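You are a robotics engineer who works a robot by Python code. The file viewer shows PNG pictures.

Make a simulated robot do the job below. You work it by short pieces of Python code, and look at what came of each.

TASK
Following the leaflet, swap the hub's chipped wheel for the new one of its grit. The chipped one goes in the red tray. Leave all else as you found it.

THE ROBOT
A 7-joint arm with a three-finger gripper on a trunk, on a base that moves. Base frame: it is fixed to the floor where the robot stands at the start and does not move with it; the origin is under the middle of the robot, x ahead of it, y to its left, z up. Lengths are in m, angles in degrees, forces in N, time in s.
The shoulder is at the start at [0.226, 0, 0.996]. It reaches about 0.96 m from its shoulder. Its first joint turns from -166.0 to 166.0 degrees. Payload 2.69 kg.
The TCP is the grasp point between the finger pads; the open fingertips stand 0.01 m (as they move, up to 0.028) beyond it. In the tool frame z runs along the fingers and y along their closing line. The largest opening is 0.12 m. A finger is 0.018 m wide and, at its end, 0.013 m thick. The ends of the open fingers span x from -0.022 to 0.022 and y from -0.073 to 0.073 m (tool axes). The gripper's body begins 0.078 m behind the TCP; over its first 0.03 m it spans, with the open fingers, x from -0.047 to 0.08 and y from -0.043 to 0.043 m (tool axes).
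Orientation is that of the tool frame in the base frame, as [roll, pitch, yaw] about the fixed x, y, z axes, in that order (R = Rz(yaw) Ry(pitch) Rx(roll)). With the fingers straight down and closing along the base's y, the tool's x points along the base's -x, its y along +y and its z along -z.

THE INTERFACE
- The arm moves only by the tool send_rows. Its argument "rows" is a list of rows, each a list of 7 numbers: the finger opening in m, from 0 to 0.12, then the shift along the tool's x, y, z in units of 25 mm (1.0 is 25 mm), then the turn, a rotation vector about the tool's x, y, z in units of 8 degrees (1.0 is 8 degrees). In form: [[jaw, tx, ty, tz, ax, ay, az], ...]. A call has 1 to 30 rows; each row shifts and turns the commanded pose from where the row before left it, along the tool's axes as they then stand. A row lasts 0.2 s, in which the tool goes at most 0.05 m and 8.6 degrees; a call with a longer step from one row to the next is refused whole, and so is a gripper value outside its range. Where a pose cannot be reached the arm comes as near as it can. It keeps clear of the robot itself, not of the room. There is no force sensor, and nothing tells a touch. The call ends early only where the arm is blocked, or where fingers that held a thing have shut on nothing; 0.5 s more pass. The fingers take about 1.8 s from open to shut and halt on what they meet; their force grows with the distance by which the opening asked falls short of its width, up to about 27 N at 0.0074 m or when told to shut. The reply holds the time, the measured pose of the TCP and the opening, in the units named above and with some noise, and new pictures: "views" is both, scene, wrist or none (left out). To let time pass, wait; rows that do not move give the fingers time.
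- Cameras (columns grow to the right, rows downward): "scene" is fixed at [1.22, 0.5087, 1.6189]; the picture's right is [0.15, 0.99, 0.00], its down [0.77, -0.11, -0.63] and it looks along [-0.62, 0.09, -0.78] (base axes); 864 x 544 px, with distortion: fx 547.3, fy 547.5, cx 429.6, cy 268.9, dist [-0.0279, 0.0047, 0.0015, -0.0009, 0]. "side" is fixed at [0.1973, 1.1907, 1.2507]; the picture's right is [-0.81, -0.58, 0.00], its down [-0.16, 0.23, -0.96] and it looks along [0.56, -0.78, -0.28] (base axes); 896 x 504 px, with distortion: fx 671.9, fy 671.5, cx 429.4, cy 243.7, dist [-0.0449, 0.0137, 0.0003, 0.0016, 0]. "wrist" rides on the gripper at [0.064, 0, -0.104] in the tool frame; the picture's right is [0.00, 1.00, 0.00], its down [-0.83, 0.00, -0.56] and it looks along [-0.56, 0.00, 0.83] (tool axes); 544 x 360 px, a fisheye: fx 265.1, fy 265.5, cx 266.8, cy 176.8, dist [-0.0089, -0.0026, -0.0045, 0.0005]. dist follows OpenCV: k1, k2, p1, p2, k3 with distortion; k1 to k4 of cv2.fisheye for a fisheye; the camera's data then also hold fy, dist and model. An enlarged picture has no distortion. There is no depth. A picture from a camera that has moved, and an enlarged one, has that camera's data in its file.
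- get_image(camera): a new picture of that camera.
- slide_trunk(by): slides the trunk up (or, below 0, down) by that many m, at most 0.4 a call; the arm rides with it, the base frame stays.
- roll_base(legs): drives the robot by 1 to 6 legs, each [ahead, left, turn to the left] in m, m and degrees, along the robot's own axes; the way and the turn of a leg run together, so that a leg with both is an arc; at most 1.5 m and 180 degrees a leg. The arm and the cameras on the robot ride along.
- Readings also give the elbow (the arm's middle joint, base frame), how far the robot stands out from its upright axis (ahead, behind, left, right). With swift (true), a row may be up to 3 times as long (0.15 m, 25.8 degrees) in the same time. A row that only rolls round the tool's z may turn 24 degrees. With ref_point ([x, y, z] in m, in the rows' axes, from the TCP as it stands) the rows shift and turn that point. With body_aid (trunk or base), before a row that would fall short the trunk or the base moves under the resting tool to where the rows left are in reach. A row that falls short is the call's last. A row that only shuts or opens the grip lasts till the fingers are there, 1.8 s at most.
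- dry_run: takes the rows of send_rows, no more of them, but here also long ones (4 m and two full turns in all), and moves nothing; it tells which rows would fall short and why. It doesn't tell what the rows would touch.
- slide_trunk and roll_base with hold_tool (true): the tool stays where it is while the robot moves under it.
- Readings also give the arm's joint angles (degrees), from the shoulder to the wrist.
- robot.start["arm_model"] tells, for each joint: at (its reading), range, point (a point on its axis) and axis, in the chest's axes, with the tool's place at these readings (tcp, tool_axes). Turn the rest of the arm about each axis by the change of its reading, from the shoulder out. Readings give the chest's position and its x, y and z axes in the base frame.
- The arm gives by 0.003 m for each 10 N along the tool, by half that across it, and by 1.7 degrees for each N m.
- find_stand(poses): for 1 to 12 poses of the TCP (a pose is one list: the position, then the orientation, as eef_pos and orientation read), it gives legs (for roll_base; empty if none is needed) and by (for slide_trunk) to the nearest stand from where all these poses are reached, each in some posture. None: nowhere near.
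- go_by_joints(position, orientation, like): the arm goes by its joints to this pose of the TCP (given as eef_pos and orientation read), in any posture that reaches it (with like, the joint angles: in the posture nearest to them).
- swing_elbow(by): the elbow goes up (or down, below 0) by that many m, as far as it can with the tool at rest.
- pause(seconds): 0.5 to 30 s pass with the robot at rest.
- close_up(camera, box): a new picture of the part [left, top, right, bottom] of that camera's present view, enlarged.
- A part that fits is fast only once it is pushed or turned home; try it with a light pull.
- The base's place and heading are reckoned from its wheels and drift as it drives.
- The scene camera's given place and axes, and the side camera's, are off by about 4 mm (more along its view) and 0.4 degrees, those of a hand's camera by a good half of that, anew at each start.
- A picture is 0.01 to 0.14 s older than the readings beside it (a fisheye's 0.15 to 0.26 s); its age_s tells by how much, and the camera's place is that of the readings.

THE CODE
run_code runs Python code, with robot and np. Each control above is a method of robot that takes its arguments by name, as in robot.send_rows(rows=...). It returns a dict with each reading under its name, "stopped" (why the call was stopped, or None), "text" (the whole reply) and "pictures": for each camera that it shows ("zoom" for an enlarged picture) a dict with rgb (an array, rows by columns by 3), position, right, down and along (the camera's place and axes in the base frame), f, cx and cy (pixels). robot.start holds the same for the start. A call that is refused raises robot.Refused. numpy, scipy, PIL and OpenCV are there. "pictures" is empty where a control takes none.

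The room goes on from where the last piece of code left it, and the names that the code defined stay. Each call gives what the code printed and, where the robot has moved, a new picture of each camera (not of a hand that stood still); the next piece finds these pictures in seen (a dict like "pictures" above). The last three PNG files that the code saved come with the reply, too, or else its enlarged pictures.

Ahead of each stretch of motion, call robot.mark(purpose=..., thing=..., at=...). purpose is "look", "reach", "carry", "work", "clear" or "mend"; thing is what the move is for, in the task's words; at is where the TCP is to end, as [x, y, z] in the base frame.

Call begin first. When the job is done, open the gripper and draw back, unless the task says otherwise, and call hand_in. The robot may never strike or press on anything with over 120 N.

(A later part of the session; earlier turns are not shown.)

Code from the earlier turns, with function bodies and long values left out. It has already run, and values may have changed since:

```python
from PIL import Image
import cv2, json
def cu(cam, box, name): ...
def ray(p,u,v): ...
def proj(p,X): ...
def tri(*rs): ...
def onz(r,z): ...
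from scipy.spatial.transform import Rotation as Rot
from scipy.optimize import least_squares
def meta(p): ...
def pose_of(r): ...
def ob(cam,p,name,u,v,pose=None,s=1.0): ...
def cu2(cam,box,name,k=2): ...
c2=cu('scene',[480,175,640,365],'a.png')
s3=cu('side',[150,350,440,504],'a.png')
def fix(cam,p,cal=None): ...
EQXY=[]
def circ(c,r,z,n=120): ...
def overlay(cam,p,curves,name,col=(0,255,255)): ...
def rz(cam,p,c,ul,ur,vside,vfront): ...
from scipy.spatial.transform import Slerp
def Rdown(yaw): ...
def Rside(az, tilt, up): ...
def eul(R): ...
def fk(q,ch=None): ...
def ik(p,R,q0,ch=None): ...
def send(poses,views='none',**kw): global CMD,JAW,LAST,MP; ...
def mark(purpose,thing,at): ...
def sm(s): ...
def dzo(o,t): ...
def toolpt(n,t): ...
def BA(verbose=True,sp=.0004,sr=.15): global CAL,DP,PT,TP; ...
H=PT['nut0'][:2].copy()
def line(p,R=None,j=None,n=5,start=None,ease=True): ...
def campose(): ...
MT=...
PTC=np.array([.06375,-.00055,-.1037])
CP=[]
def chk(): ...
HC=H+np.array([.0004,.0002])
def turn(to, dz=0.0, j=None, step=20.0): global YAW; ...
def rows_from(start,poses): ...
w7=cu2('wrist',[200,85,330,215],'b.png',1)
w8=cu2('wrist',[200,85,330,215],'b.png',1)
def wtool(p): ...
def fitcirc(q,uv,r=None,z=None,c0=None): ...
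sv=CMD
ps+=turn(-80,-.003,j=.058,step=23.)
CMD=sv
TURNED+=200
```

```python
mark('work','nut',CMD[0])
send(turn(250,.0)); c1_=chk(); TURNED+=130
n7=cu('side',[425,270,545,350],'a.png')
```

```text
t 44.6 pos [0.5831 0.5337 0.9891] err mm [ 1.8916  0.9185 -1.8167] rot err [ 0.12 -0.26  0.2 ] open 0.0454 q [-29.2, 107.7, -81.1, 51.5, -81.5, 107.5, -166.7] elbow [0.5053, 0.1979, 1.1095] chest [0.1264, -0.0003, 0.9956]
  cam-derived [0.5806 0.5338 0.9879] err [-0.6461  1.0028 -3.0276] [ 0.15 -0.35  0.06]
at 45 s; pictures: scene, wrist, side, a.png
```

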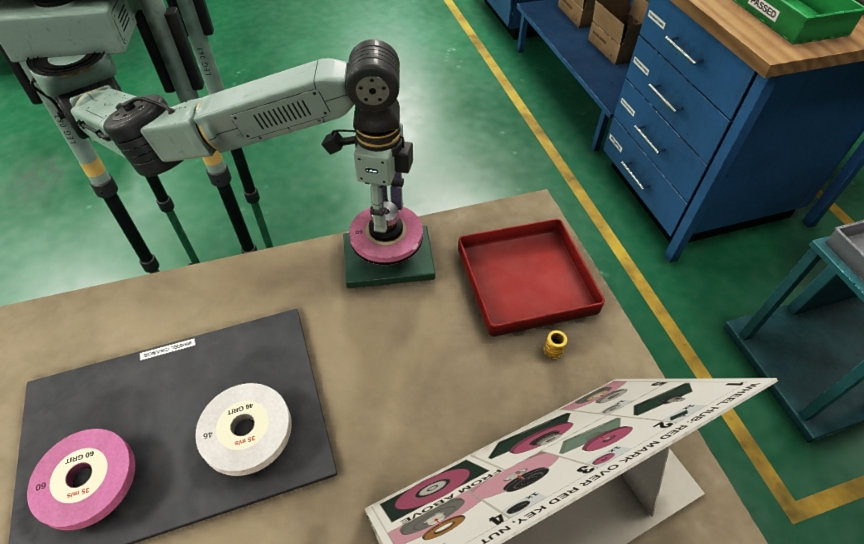

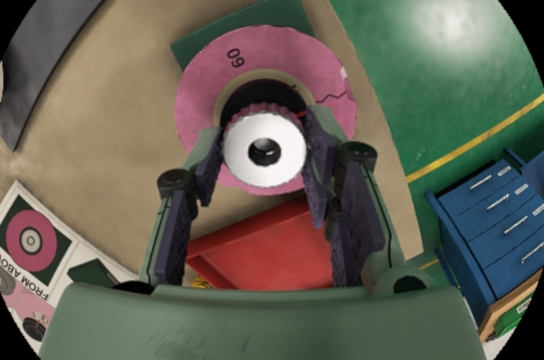

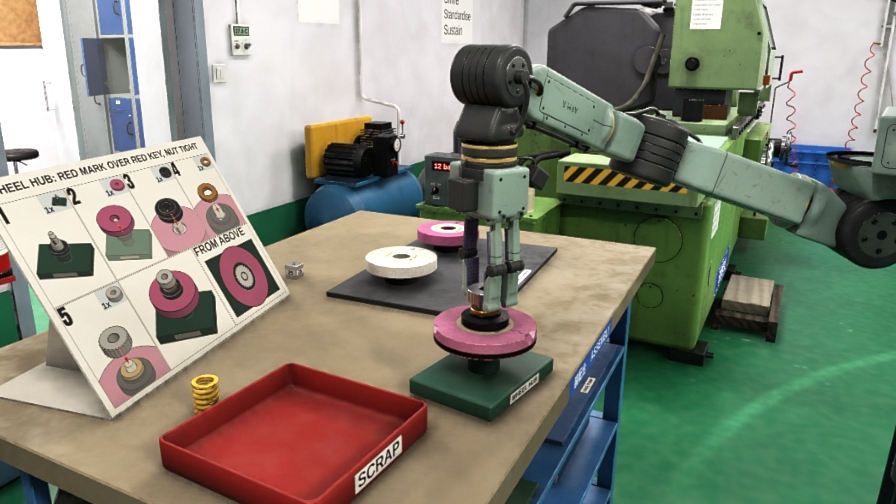

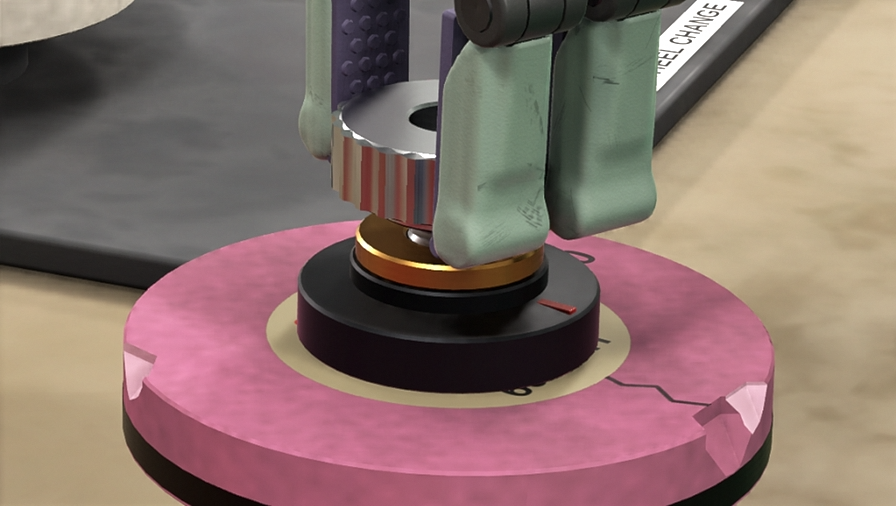

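```python
def regrip(to,dz0,dz1=0.0):
    global CMD
    p=CMD[0]+[0,0,dz0]
    ps=([(p,CMD[1],0.0)] if dz0 else [])+[(p,CMD[1],.058)]
    sv=CMD; CMD=(p,CMD[1]); ps+=turn(to,dz1,j=.058,step=23.); CMD=sv
    ps.append((ps[-1][0],ps[-1][1],0.0)); return ps
def hold(ps,n=1): return ps+[ps[-1]]*n
mark('work','nut',[*HC,.993])
send(regrip(-80,-.002)); c0=chk()
n7b=cu('side',[425,270,545,350],'c.png')
send(hold(turn(120,.004))); c1_=chk(); TURNED+=200
n8=cu('side',[425,270,545,350],'a.png')
w12=cu2('wrist',[200,85,330,215],'b.png',1)
```

```text
t 49.8 pos [0.5818 0.5321 0.9885] err mm [ 0.5916 -0.6815 -0.4167] rot err [ 0.13 -0.18 -0.2 ] open 0.045 q [-29.4, 116.7, -100.2, 51.2, -63.0, 99.0, 160.6] elbow [0.4917, 0.189, 1.1511] chest [0.126, -0.0007, 0.9957]
  cam-derived [0.5821 0.5329 0.9901] err [0.9288 0.0884 1.1848] [ 0.13 -0.18 -0.29]
t 52.6 pos [0.5809 0.5322 0.9922] err mm [-0.3084 -0.5815 -0.7167] rot err [ 0.09  0.05 -0.  ] open 0.045 q [-29.2, 110.2, -85.9, 50.9, -76.3, 105.6, -37.3] elbow [0.5061, 0.1949, 1.121] chest [0.1261, -0.0005, 0.9957]
  cam-derived [0.5804 0.5333 0.992 ] err [-0.8475  0.4856 -0.9075] [ 0.01  0.14 -0.04]
at 53 s; pictures: scene, wrist, side, c.png, a.png, b.png
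```

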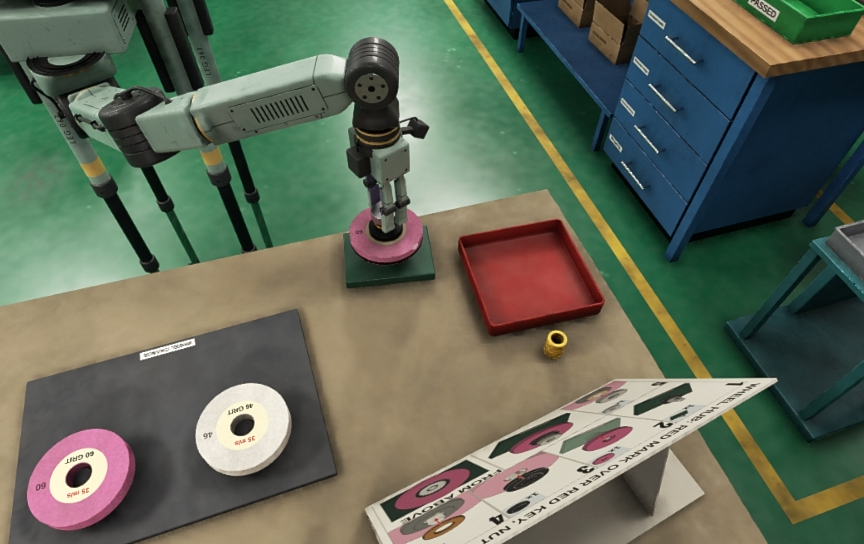

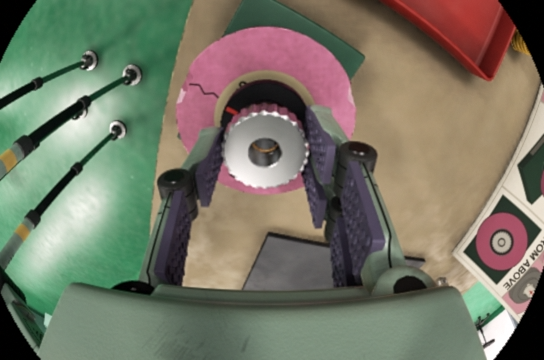

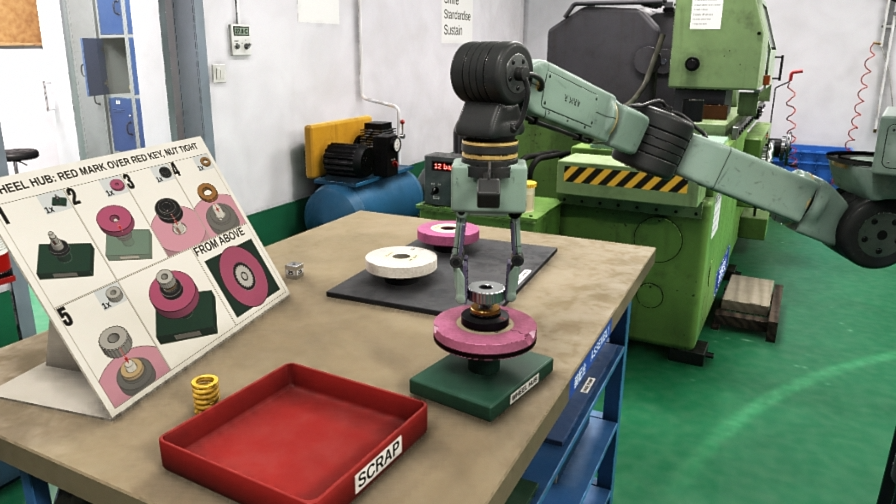

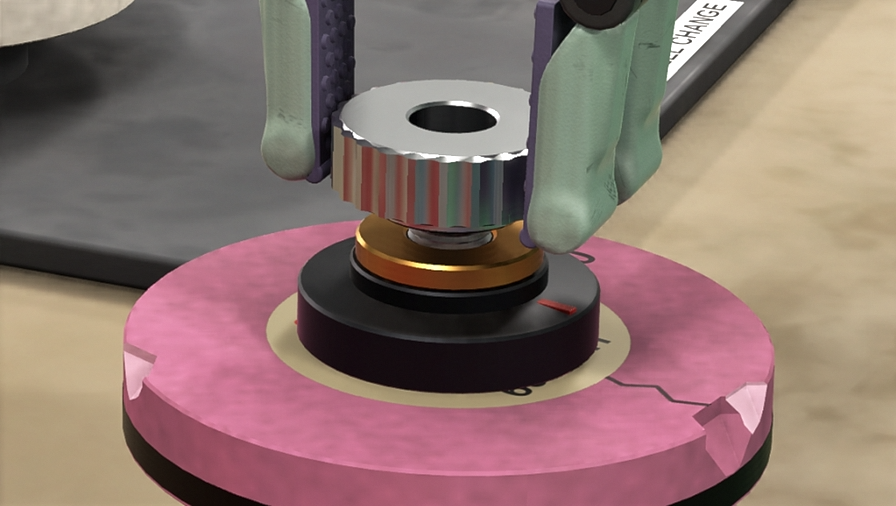

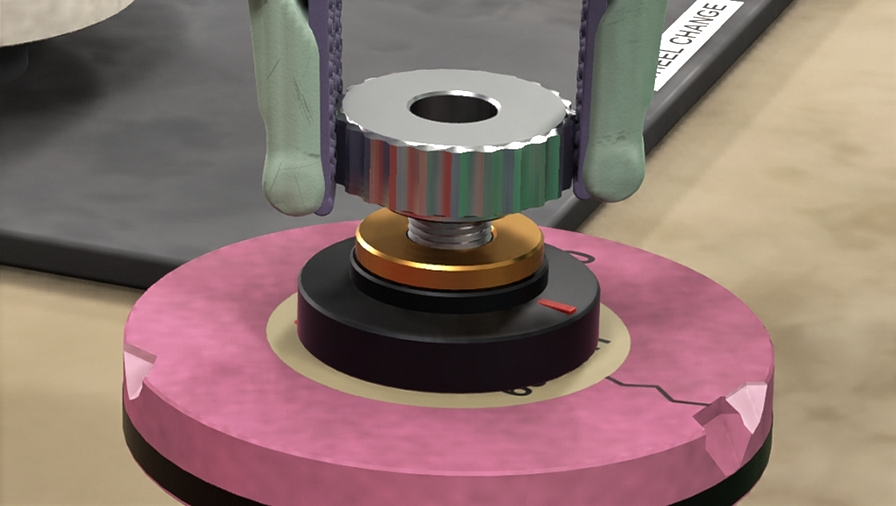

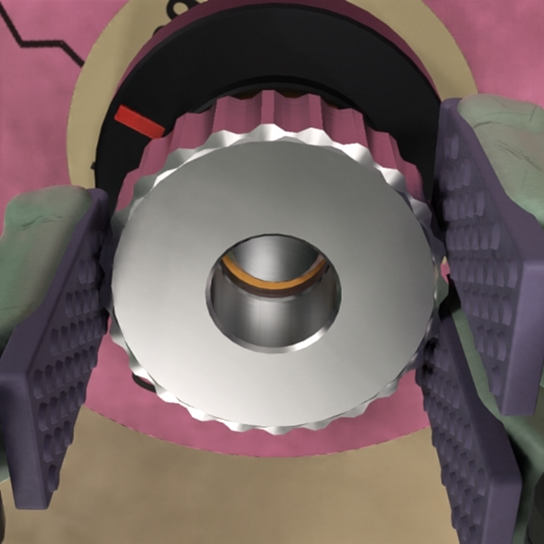

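```python
def projf(p,X):
    X=np.atleast_2d(X)-np.array(p['position'])
    c=np.stack([X@p['right'],X@p['down'],X@p['along']],1)
    K=np.array([[p['f'],0,p['cx']],[0,p['fy'],p['cy']],[0,0,1]])
    if p['model']=='fisheye':
        r=np.hypot(c[:,0],c[:,1]); th=np.arctan2(r,c[:,2]); d=p['dist']; td=th*(1+d[0]*th**2+d[1]*th**4+d[2]*th**6+d[3]*th**8)
        return np.stack([p['cx']+p['f']*td*c[:,0]/r,p['cy']+p['fy']*td*c[:,1]/r],1)
    return cv2.projectPoints(c,np.zeros(3),np.zeros(3),K,np.array(p['dist']))[0][:,0]
w=robot.get_image(camera='wrist')['pictures']['wrist']
print(w['age_s'],projf(fix('wrist',w),[PT['matc'],PT['spring']]))
Image.fromarray(w['rgb']).save('a.png')
print('nut in tool',fitcirc(wtool(w12),[(206,292),(341,292),(273,234),(273,353)],r=.009,c0=[0,0,.012,.009]))
print('nut in tool',fitcirc(wtool(w12),[(112,290),(435,290),(273,139),(273,426)],r=.0215,c0=[0,0,.012,.009]))
print(rz('side',n8,H,332,576,110,153),rz('side',n8,H,334,574,175,218))
qs=fix('side',s3)
print('tray bottom z',[tri(ray(qs,*uv),(np.array([*xy,0]),np.array([0,0,1.])))[0] for uv,xy in [((41,378),tri(ray(fix('scene',c2),559,364),ray(qs,31,290))[0][:2])]])
sc=fix('scene',seen['scene']); sd=fix('side',seen['side'])
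PARK=dict(nut=np.array([.735,.575]),washer=np.array([.735,.465]),flange=np.array([.60,.36]))
for cam,q in [('scene',sc),('side',sd)]:
    im=q['rgb'].copy()
    for k,v in PARK.items():
        for u in projf(q,circ(v,.03,.851)): cv2.circle(im,(int(u[0]),int(u[1])),1,(0,255,255),-1)
    Image.fromarray(im).save(cam+'_p.png')
```

```text
0.213 [[262.3671 236.9228]
 [536.0723  57.1643]]
nut in tool (array([-0.0021,  0.0006,  0.0173,  0.009 ]), np.float64(0.0037853205535776785))
nut in tool (array([-0.0019,  0.0006,  0.0172,  0.0215]), np.float64(0.0460465032508621))
(np.float64(0.0459), np.float64(0.9781)) (np.float64(0.0453), np.float64(0.9653))
tray bottom z [array([0.7481, 0.8725, 0.8523])]
at 53 s; pictures: a.png, scene_p.png, side_p.png
```

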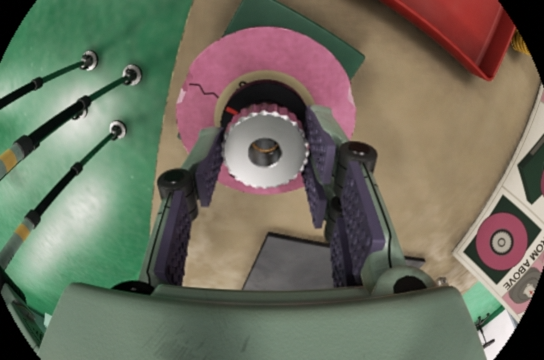

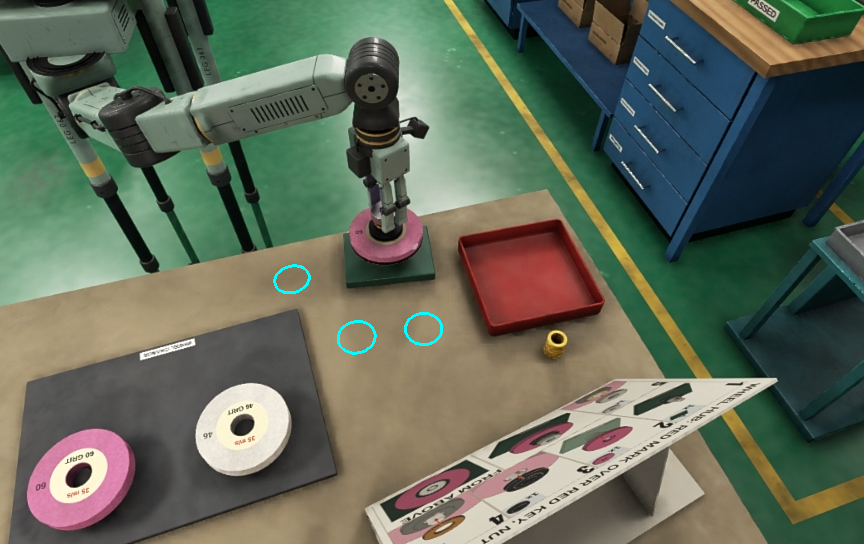

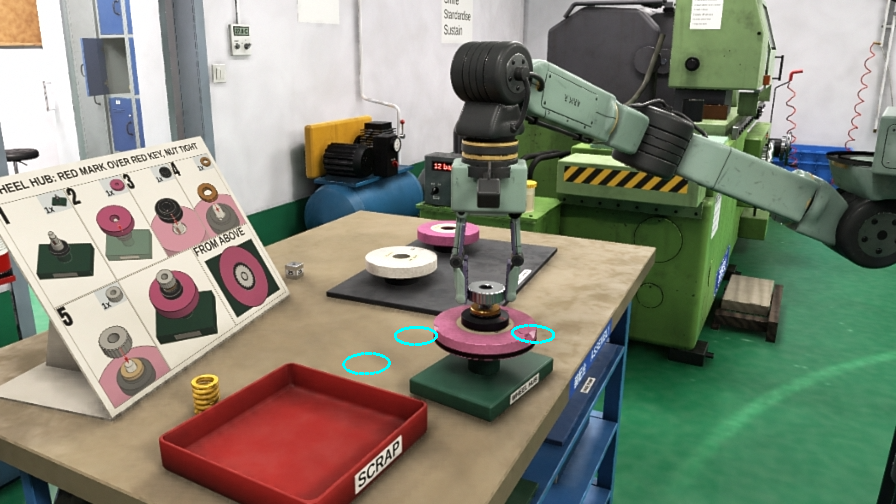

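```python
def path(wps,v=.16,w=38.,acc=.25,blend=.03,start=None,vend=None):
    """wps: list of (p,R,jaw[,blend]); rounded corners, eased ends; jaw of a waypoint holds on the way to it"""
    p0,R0=start if start is not None else CMD
    P=[np.array(p0,float)]+[np.array(a[0],float) for a in wps]; Rs=[R0]+[a[1] for a in wps]; J=[a[2] for a in wps]
    ang=[np.degrees(np.linalg.norm(Rot.from_matrix(Rs[i].T@Rs[i+1]).as_rotvec())) for i in range(len(wps))]
    L=np.array([max(np.linalg.norm(P[i+1]-P[i]),ang[i]/w*v,1e-5) for i in range(len(wps))]); S=np.concatenate([[0],np.cumsum(L)])
    sl=Slerp(S,Rot.from_matrix(np.array(Rs))); P=np.array(P)
    lin=lambda s:np.array([np.interp(s,S,P[:,k]) for k in range(3)])
    def at(s):
        for i in range(1,len(wps)):
            b=min(wps[i-1][3] if len(wps[i-1])>3 else blend,L[i-1]*(.9 if i==1 else .5),L[i]*(.9 if i==len(wps)-1 else .5))
            if b>0 and abs(s-S[i])<b:
                u=(s-S[i]+b)/(2*b); return (1-u)**2*lin(S[i]-b)+2*u*(1-u)*P[i]+u*u*lin(S[i]+b)
        return lin(s)
    ss=np.linspace(0,S[-1],2001); mid=(ss[1:]+ss[:-1])/2
    vv=np.minimum(v,np.minimum(np.sqrt(2*acc*mid),np.sqrt(2*(vend or acc)*(S[-1]-mid)))); tt=np.concatenate([[0],np.cumsum(np.diff(ss)/vv)])
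    n=int(np.ceil(tt[-1]/.2)); out=[]
    for k in range(1,n+1):
        s=min(np.interp(tt[-1]*k/n,tt,ss),S[-1]); i=min(np.searchsorted(S,s)-1,len(wps)-1)
        out.append((at(s),sl(s).as_matrix(),J[max(i,0)]))
    return out
PARK=dict(nut=np.array([.625,.29]),washer=np.array([.60,.385]),flange=np.array([.69,.44]))
ZT=.851
R=Rdown(120); e=np.array([*PARK['nut'],ZT+.028])
ps=path([([*HC,1.02],R,0,.02),([*PARK['nut'],.985],R,0,.07),(e,R,0)],vend=.12)
print(len(ps),robot.dry_run(rows=rows_from(CMD,ps))['text'])
mark('carry','nut',e)
send(ps);chk()
a=cu('side',[480,260,600,340],'a.png'); b=cu('scene',[200,250,310,330],'b.png')
```

```text
17 every row is in reach
t 56.2 pos [0.6239 0.2892 0.8809] err mm [-1.1 -0.8  1.9] rot err [ 0.09  0.05 -0.1 ] open 0.045 q [16.3, 101.2, -81.2, 102.3, -77.1, 96.0, -32.4] elbow [0.5722, -0.0654, 1.0725] chest [0.1259, -0.0008, 0.9959]
  cam-derived [0.624  0.2909 0.8815] err [-1.0497  0.8625  2.5305] [-0.02  0.16 -0.12]
at 56 s; pictures: scene, wrist, side, a.png, b.png
```

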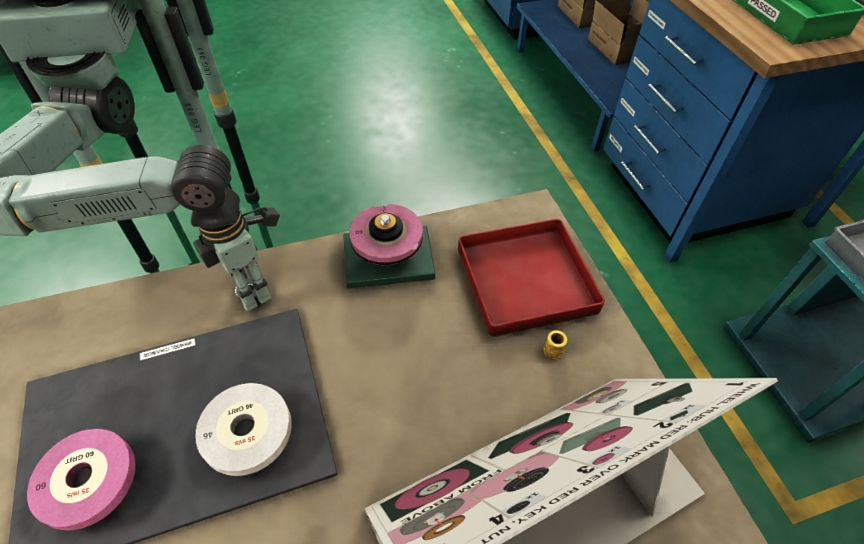

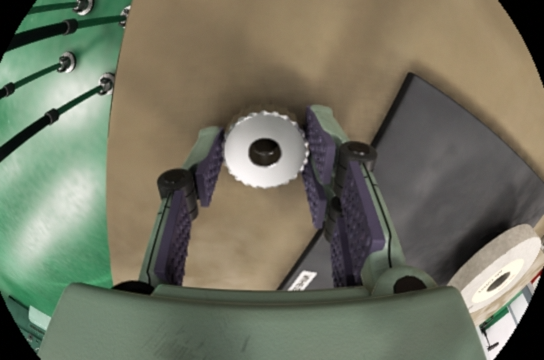

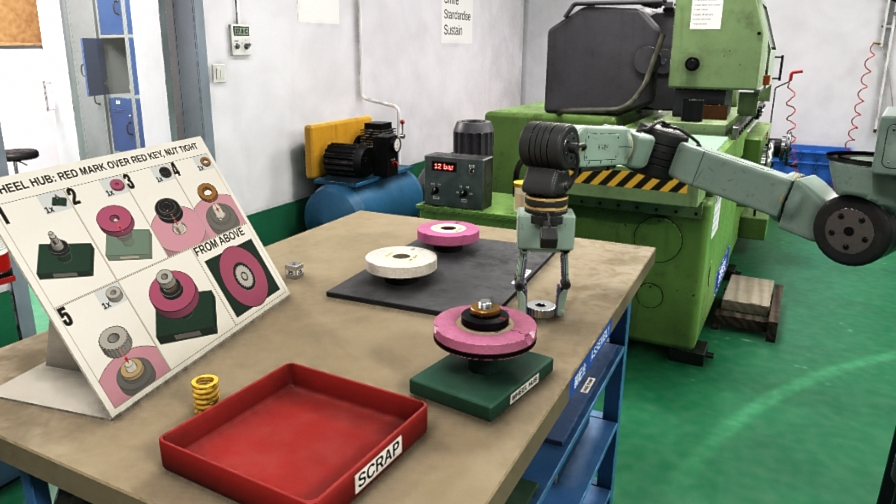

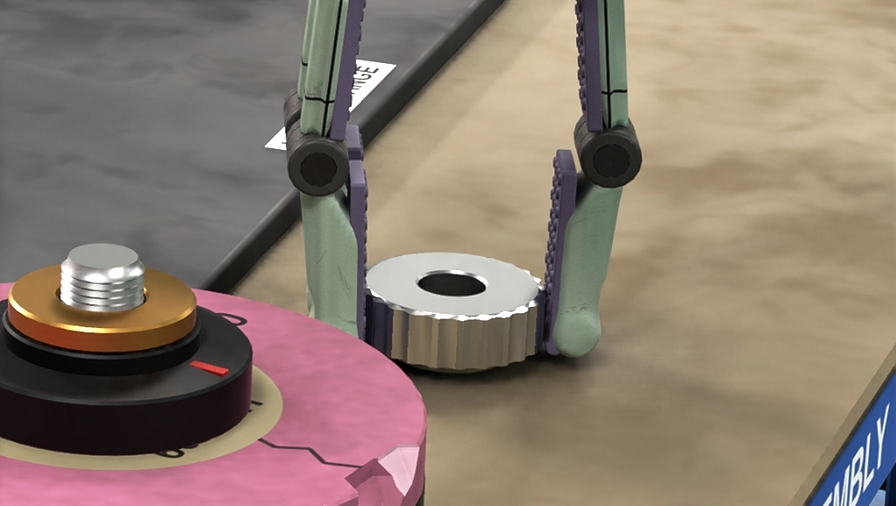

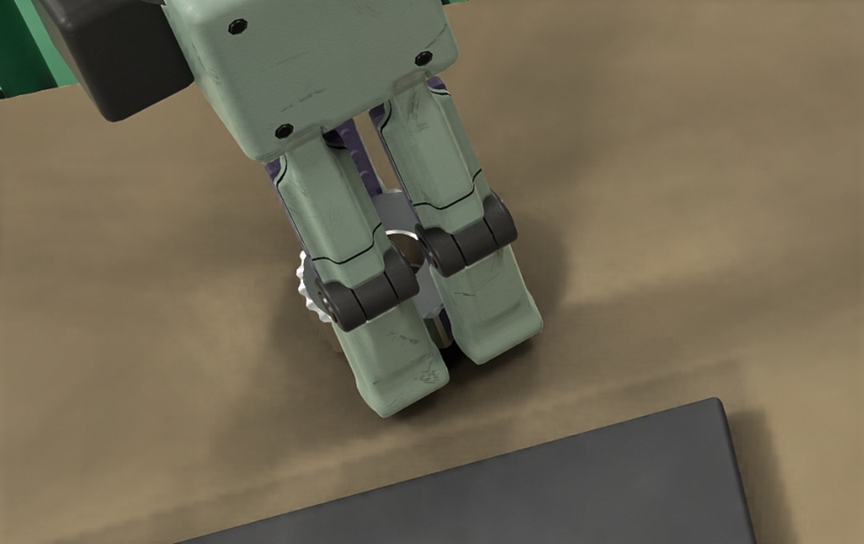

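```python
P2=((MP[0]+CP[-1][2][0])/2,MP[1]); sN=a; cN=b
ob('side',sN,'T:h:0:1@.045',610.5,161.5,pose=P2,s=1.5);ob('side',sN,'T:h:.013:1@.045',320,168,pose=P2,s=1.5)
for n,uv in [('b:-1:1:1',(237.5,26.5)),('b:-1:1:2',(284,131.5)),('b:1:1:2',(423.5,59))]: ob('scene',cN,'T:'+n,*uv,pose=P2,s=2)
hs3=cu('side',[425,280,545,360],'x.png'); hc3=cu('scene',[345,195,425,270],'c.png')
mark('clear','nut',[*PARK['nut'],.95])
send([(CMD[0].copy(),R,.056)])
e=np.array([*HC,1.0])
mark('reach','washer',e)
send(hold(path([([*PARK['nut'],1.0],R,.056,.08),([*HC,1.02],R,.056,.03),(e,R,.056)]),3)); chk()
P3=((MP[0]+CP[-1][2][0])/2,MP[1])
s6=cu('side',[445,265,565,345],'a.png'); w13=cu2('wrist',[200,60,330,190],'b.png')
```

```text
t 57.0 pos [0.6231 0.2908 0.8787] err mm [-1.9  0.8 -0.3] rot err [ 0.04  0.14 -0.1 ] open 0.0566 q [16.2, 101.1, -81.4, 102.4, -77.2, 95.8, -32.2] elbow [0.5717, -0.0656, 1.0697] chest [0.126, -0.0006, 0.9957]
t 60.9 pos [0.578  0.5335 1.0001] err mm [-3.2084  0.7185  0.1   ] rot err [ 0.04  0.14 -0.1 ] open 0.0566 q [-30.0, 111.2, -86.8, 49.5, -75.4, 106.0, -37.7] elbow [0.4954, 0.1998, 1.1267] chest [0.126, -0.0006, 0.9957]
  cam-derived [0.5785 0.5333 1.0003] err [-2.7319  0.4692  0.2528] [ 0.    0.26 -0.21]
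at 61 s; pictures: scene, wrist, side, c.png, a.png, b.png
```

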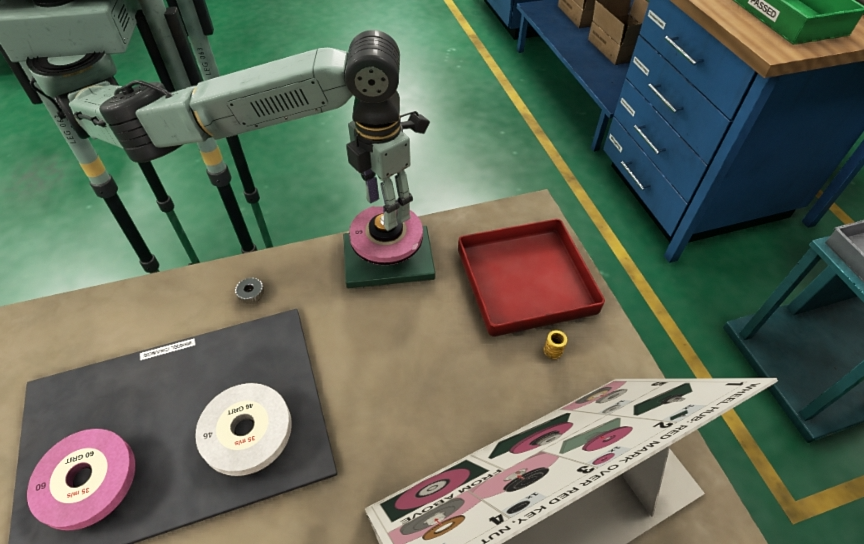

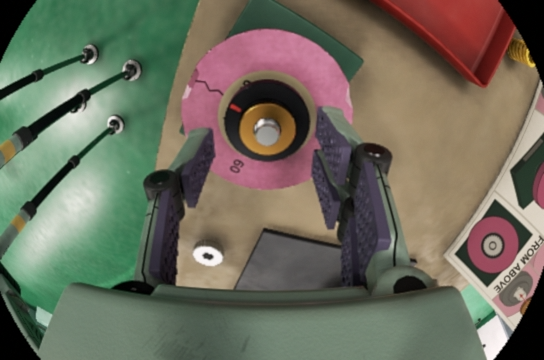

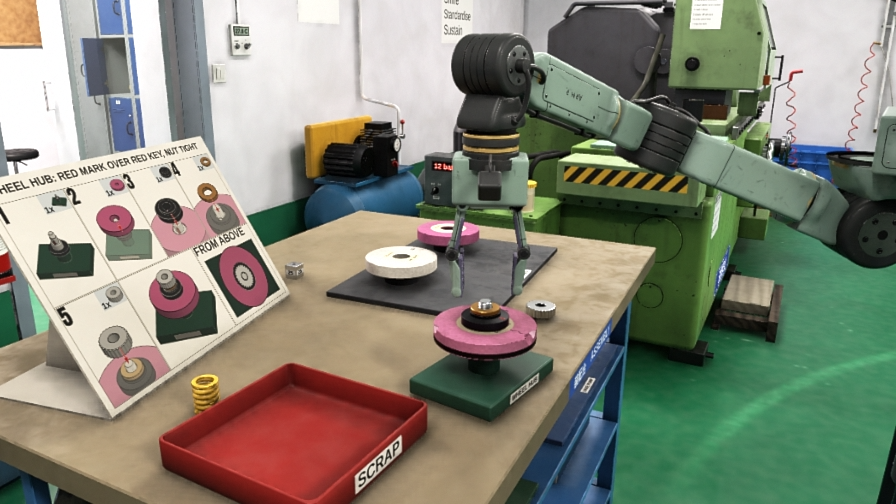

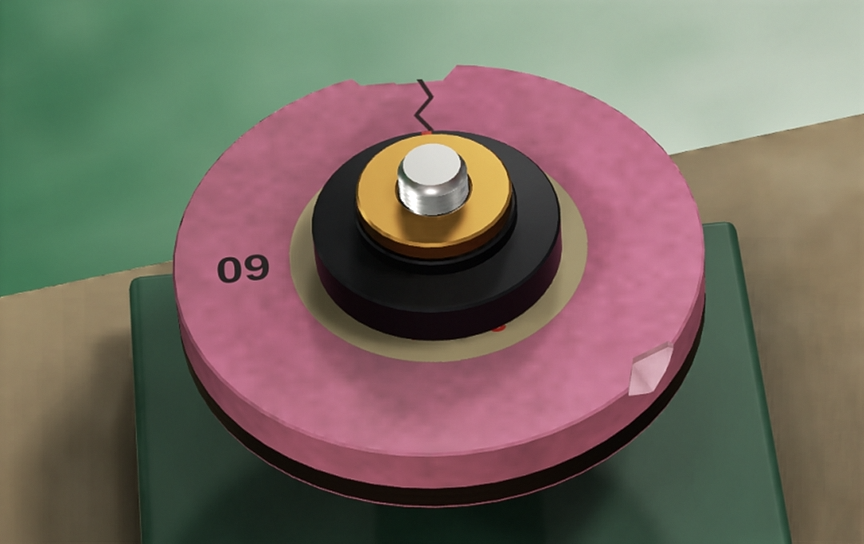

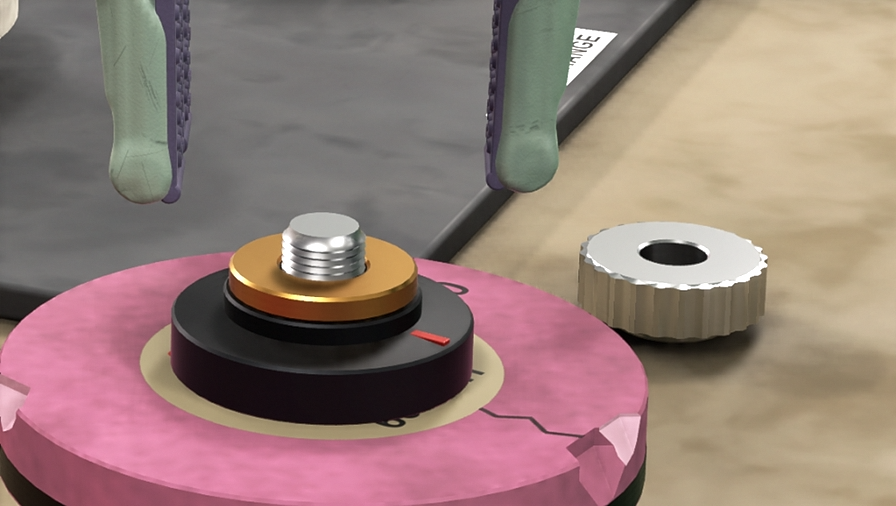

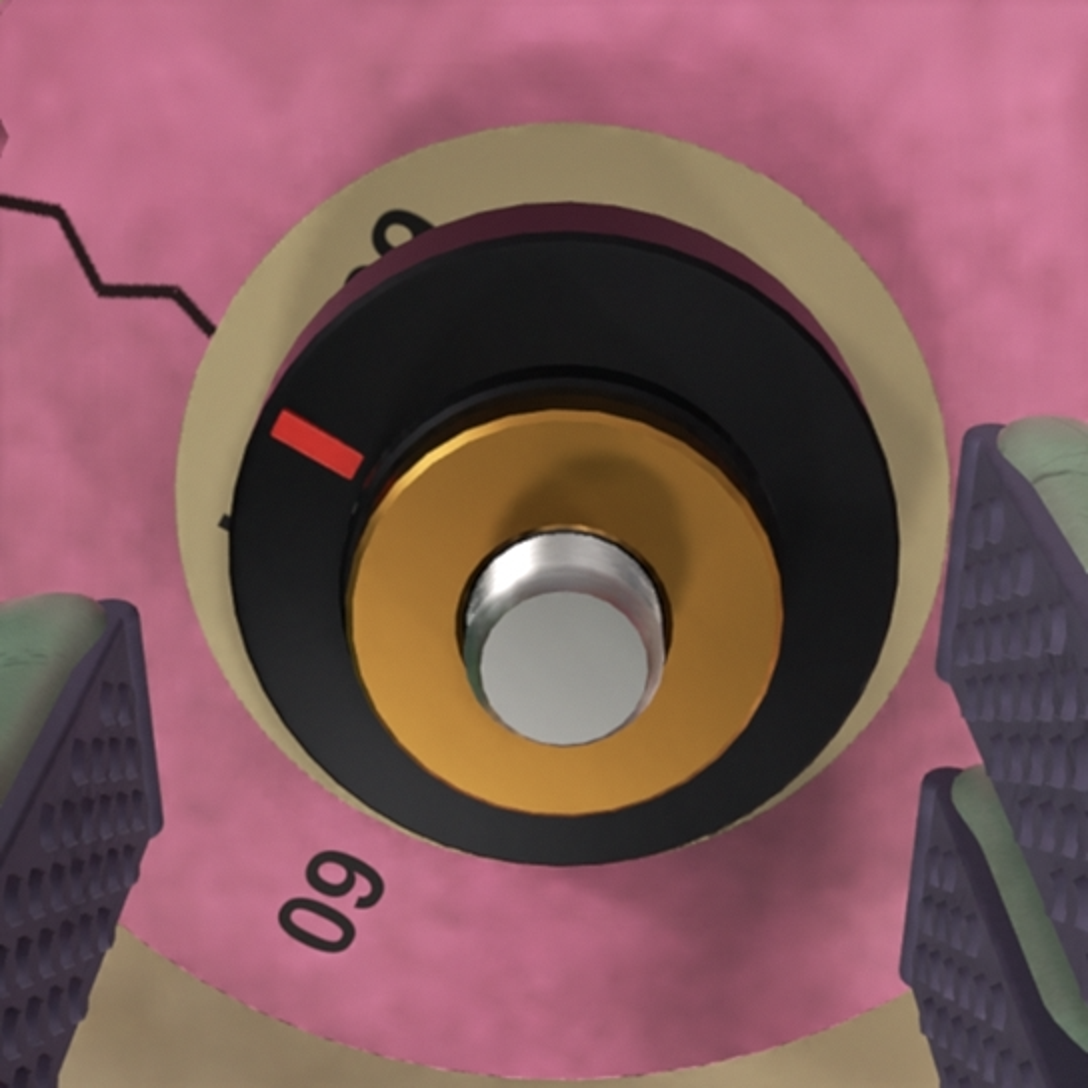

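```python
ob('wrist',w13,'spin',564,669,pose=P3,s=2); ob('side',s6,'spin',324,225); ob('scene',hc3,'spin',431.5,164)
for n,uv in [('0:1:t',(135,602)),('0:-1:t',(164,828)),('.013:1:t',(966,424)),('.013:-1:t',(934,675)),('-.013:1:t',(922,770)),('-.013:-1:t',(897,980))]: ob('wrist',w13,'T:pad:'+n+'@.0566',*uv,pose=P3,s=6)
for n,uv in [('0:1:t',(486,191)),('.013:1:t',(181,204))]: ob('side',s6,'T:pad:'+n+'@.0566',*uv,pose=P3,s=2)
EQXY.append(('spin','nut0'))
w14=cu2('wrist',[180,215,290,290],'a.png',1); c5=cu('scene',[200,250,310,330],'b.png'); s7=cu('side',[440,220,540,300],'c.png')
```

```text
at 61 s; pictures: a.png, b.png, c.png
```

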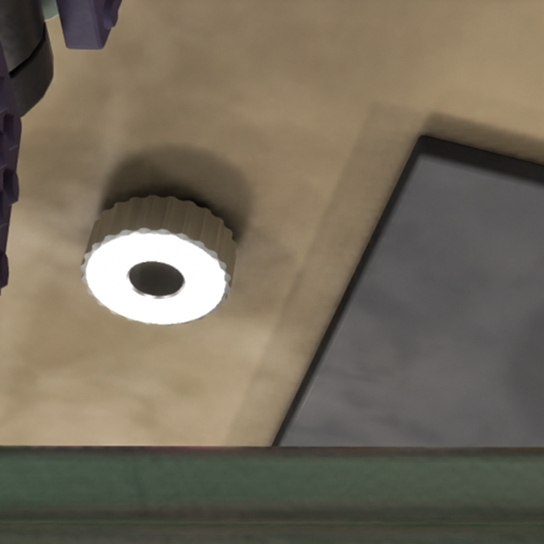

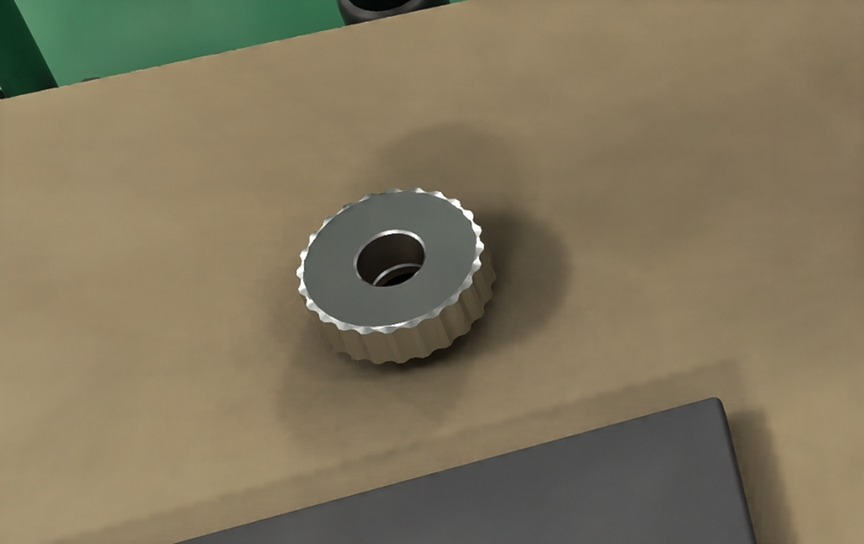

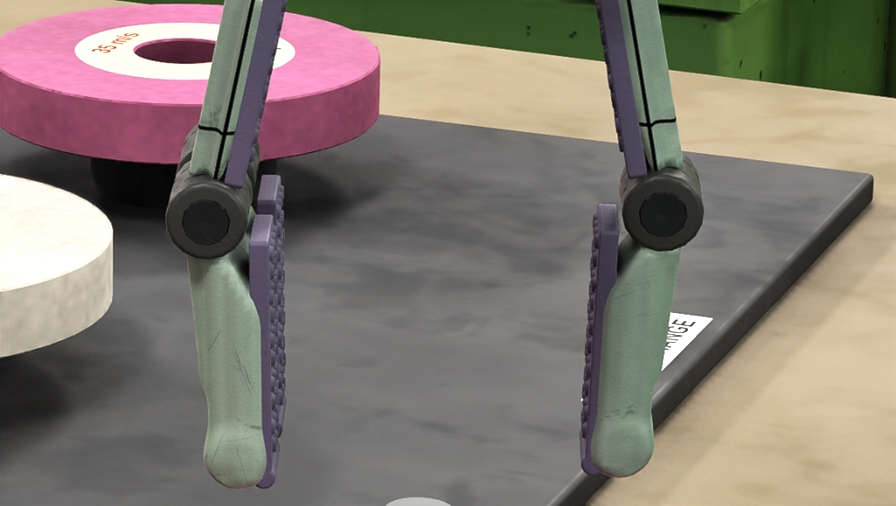

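```python
ob('wrist',w14,'nutP',156,279.5,pose=P3,s=1.5); ob('scene',c5,'nutP',391,258); ob('side',s6,'nutP',673,252.5)
ob('side',s7,'T:h:0:1@.0566',662.5,213,pose=P3,s=1.5);ob('side',s7,'T:h:.013:1@.0566',206,222,pose=P3,s=1.5)
BA()
H=PT['spin'][:2].copy()
for n,a in [('washer top',(229,418,270,301)),('washer bot',(229,418,288,320)),('boss top',(224,423,293,326)),('fl top',(171,474,322,377)),('fl bot',(171,473,366,423))]: print(n,rz('side',s6,H,*a))
q=fix('wrist',w13); m=onz(ray(q,277,421),.943)[:2]-onz(ray(q,564,669),PT['spin'][2])[:2]; print('mark az',np.degrees(np.arctan2(m[1],m[0])))
print('spin in tool',onz(ray(wtool(w13),564,669),P3[0][2]-PT['spin'][2]))
```

```text
scene [-0.2873  0.3471  4.8284] [-0.2972  0.2677 -0.2687] sd [1.9311 1.9285 1.623 ]
side [ 2.8331 -3.9199  4.6694] [-0.1198  0.092  -0.0129] sd [1.3367 1.2479 1.4967]
wrist [ 0.7711 -0.5473 -1.8263] [ 0.0187  0.2789 -0.0829] sd [0.3271 0.3828 0.563 ]
{'zb': -0.0371, 'zt': 0.0101, 'hy': 0.0727, 'hz': -0.0407, 'hx': 0.0103, 'bx': 0.017, 'by': 0.0418, 'bz1': -0.127, 'bz2': -0.0912, 'pw': 0.009, 'py': 0.06, 'y0': 0.0236, 'dm': 0.0179}
dp [ 0.246  -0.0674  0.1487] [ 0.057  -0.0769 -0.1207]
dp [ 0.0556 -0.015  -0.8905] [0.2993 0.001  0.6521]
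dp [-0.6916 -0.0057  0.2358] [ 0.0148 -0.1545  0.0194]
dp [0.1056 0.1468 0.0073] [-0.1718 -0.0013 -0.0607]
LEf [0.7358 0.128  0.8602] [0.7706 0.791  0.8766]
LEn [0.7231 0.1256 0.8603] [0.7658 0.7867 0.8615]
LWf [0.72   0.2099 0.86  ] [0.6886 0.6625 0.8439]
LWn [0.7075 0.2077 0.8601] [0.6856 0.6647 0.8378]
Tc+ [0.4399 0.8709 0.8501] [1.286  1.3338 1.1541]
Tc- [ 0.5954 -0.1872  0.8501] [1.3475 2.416  1.1448]
matc [0.6716 0.3709 0.8598] [1.3747 0.8256 0.9769]
nut0 [0.581  0.5325 0.9712] [0.3216 0.3321 0.7135]
nutP [0.6233 0.291  0.8682] [0.5152 0.5107 0.772 ]
pink [0.9252 0.1003 0.9035] [0.9562 0.9978 1.0101]
spin [0.581  0.5324 0.9611] [0.3196 0.3289 0.7145]
spring [0.8063 0.7745 0.8878] [0.8535 0.8594 0.975 ]
white [0.8859 0.3055 0.9035] [0.8088 0.7239 0.9668]
rms 0.969049776458978
  big wrist matc [0.5835 2.1365]
  big wrist T:pad:0:1:b [3.5563 1.0827]
  big wrist T:pad:0:-1:b [4.6869 3.0795]
  big wrist T:pad:.013:1:b [-2.0193 -0.4539]
  big wrist T:pad:.013:-1:b [-3.5536  2.0568]
  big wrist T:pad:-.013:1:b [-3.0721  0.6095]
  big wrist T:pad:-.013:-1:b [-3.3292  2.5419]
  big scene T:pad:0:1:b [ 3.1056 -2.2676]
  big scene T:pad:0:-1:b [ 3.0186 -0.8639]
  big scene T:pad:0:1:t [-0.32    2.6062]
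  big side T:pad:0:1:t@.0566 [ 0.7036 -2.2786]
washer top (np.float64(0.0359), np.float64(0.9529))
washer bot (np.float64(0.0359), np.float64(0.9491))
boss top (np.float64(0.0378), np.float64(0.9483))
fl top (np.float64(0.0577), np.float64(0.9423))
fl bot (np.float64(0.0577), np.float64(0.9331))
mark az -179.9590263255354
spin in tool [-0.002   0.0018  0.0391]
at 61 s; pictures: none, as the robot has not moved
```

```python
CMD=(CMD[0]+[-.0024,.0006,0],CMD[1])
g=np.array([*H,.9768])
mark('reach','washer',g)
send(hold(line(g,j=.046,n=4),2)); chk()
s8=cu('side',[425,270,545,350],'a.png'); w15=cu2('wrist',[200,75,330,205],'b.png',1)
def tips(P,o):
    return [np.array([P[0]+P[1]@toolpt('T:pad:%s:%d:t@%f'%(xc,s,o),TP) for s in (1,-1)]) for xc in ('0','.013','-.013')]
overlay('side',s8,tips(MP,LAST['opening'])+[circ(H,.023,.948,60)],'a.png')
```

```text
t 62.2 pos [0.5835 0.533  0.9766] err mm [ 2.482   0.5921 -0.2   ] rot err [ 0.04  0.14 -0.1 ] open 0.0461 q [-28.2, 109.5, -87.1, 52.7, -75.8, 103.9, -36.7] elbow [0.5069, 0.192, 1.117] chest [0.126, -0.0006, 0.9957]
  cam-derived [0.5826 0.5315 0.9771] err [ 1.5983 -0.8678  0.3097] [-0.    0.17 -0.04]
at 62 s; pictures: scene, wrist, side, b.png, a.png
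```

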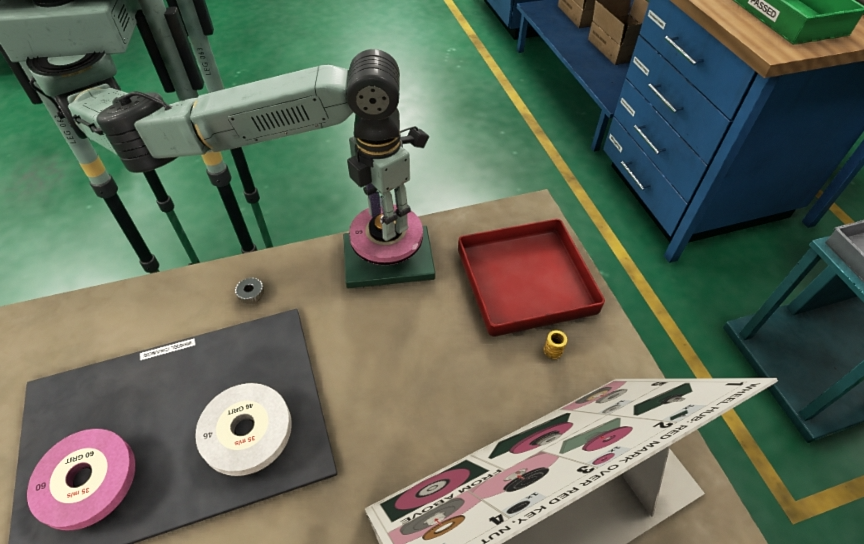

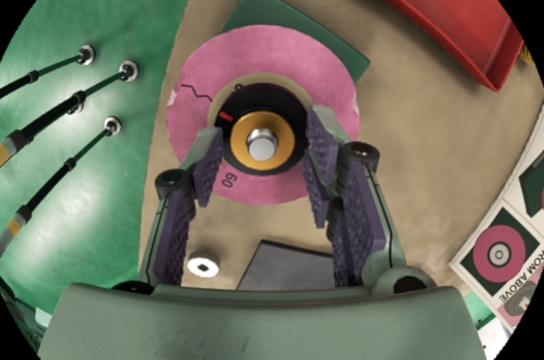

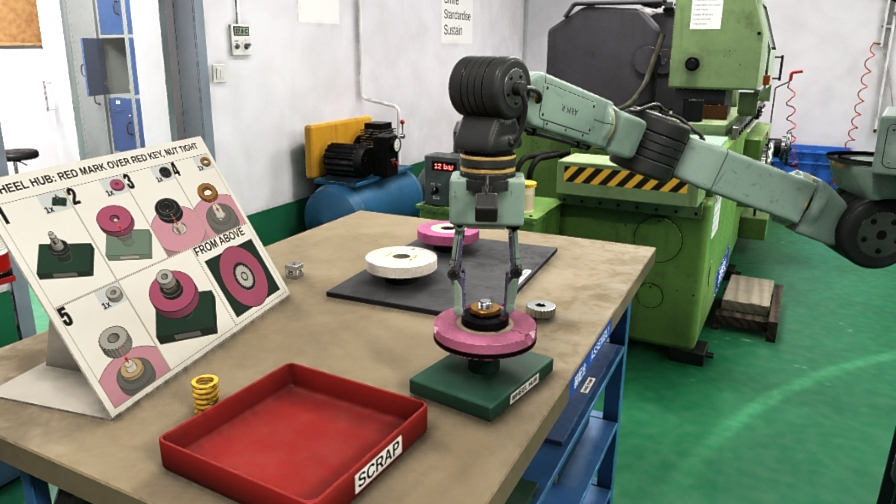

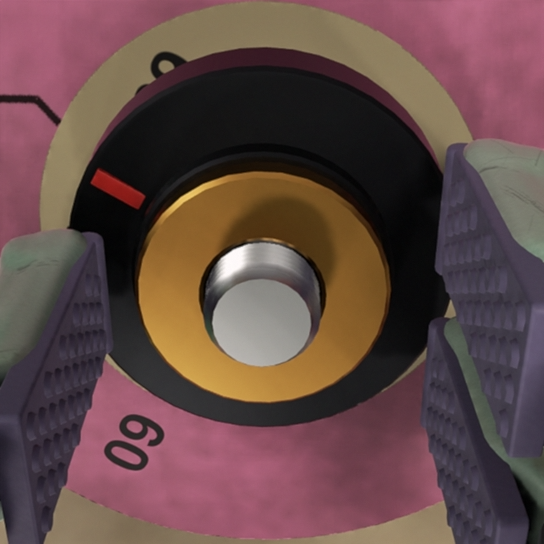

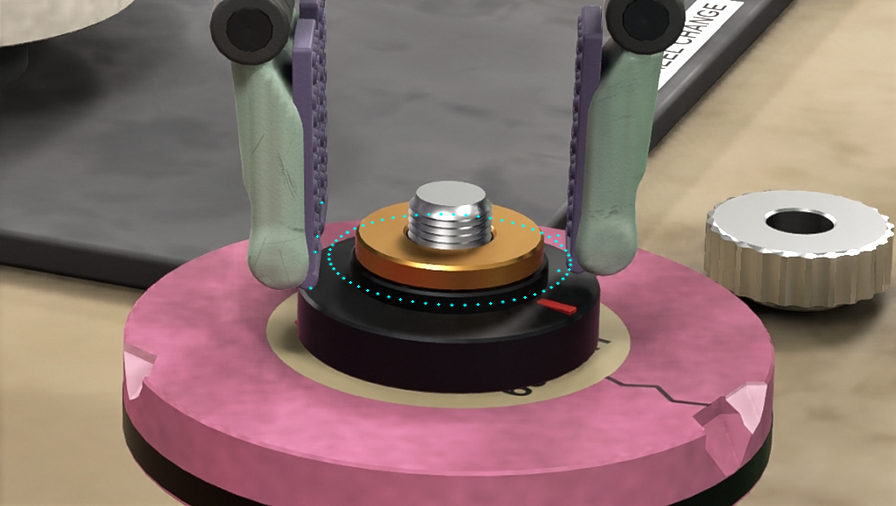

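```python
s=onz(ray(wtool(w15),261.5,323),.9768-.9611); print('spin in tool',s,'base',CMD[1]@s)
CMD=(CMD[0]+[.0014,-.0003,0],CMD[1]); print(CMD[0])
g=np.array([*H,.9768])
send([(g,R,.046),(g,R,0.0)]); chk()
w16=cu2('wrist',[200,75,330,205],'b.png',1);s9=cu('side',[425,270,545,350],'a.png')
```

```text
spin in tool [ 0.0012 -0.0011  0.0157] base [-0.0015  0.0005 -0.0157]
[0.5824 0.5321 0.9768]
t 63.1 pos [0.5792 0.5322 0.978 ] err mm [-1.818  -0.2079  1.2   ] rot err [ 0.09  0.05 -0.1 ] open 0.035 q [-28.2, 109.5, -87.1, 53.2, -75.8, 103.8, -36.3] elbow [0.5062, 0.1881, 1.1201] chest [0.126, -0.0006, 0.9957]
  cam-derived [0.5798 0.5337 0.9764] err [-1.2215  1.3195 -0.3896] [ 0.    0.15 -0.08]
at 63 s; pictures: scene, wrist, side, b.png, a.png
```

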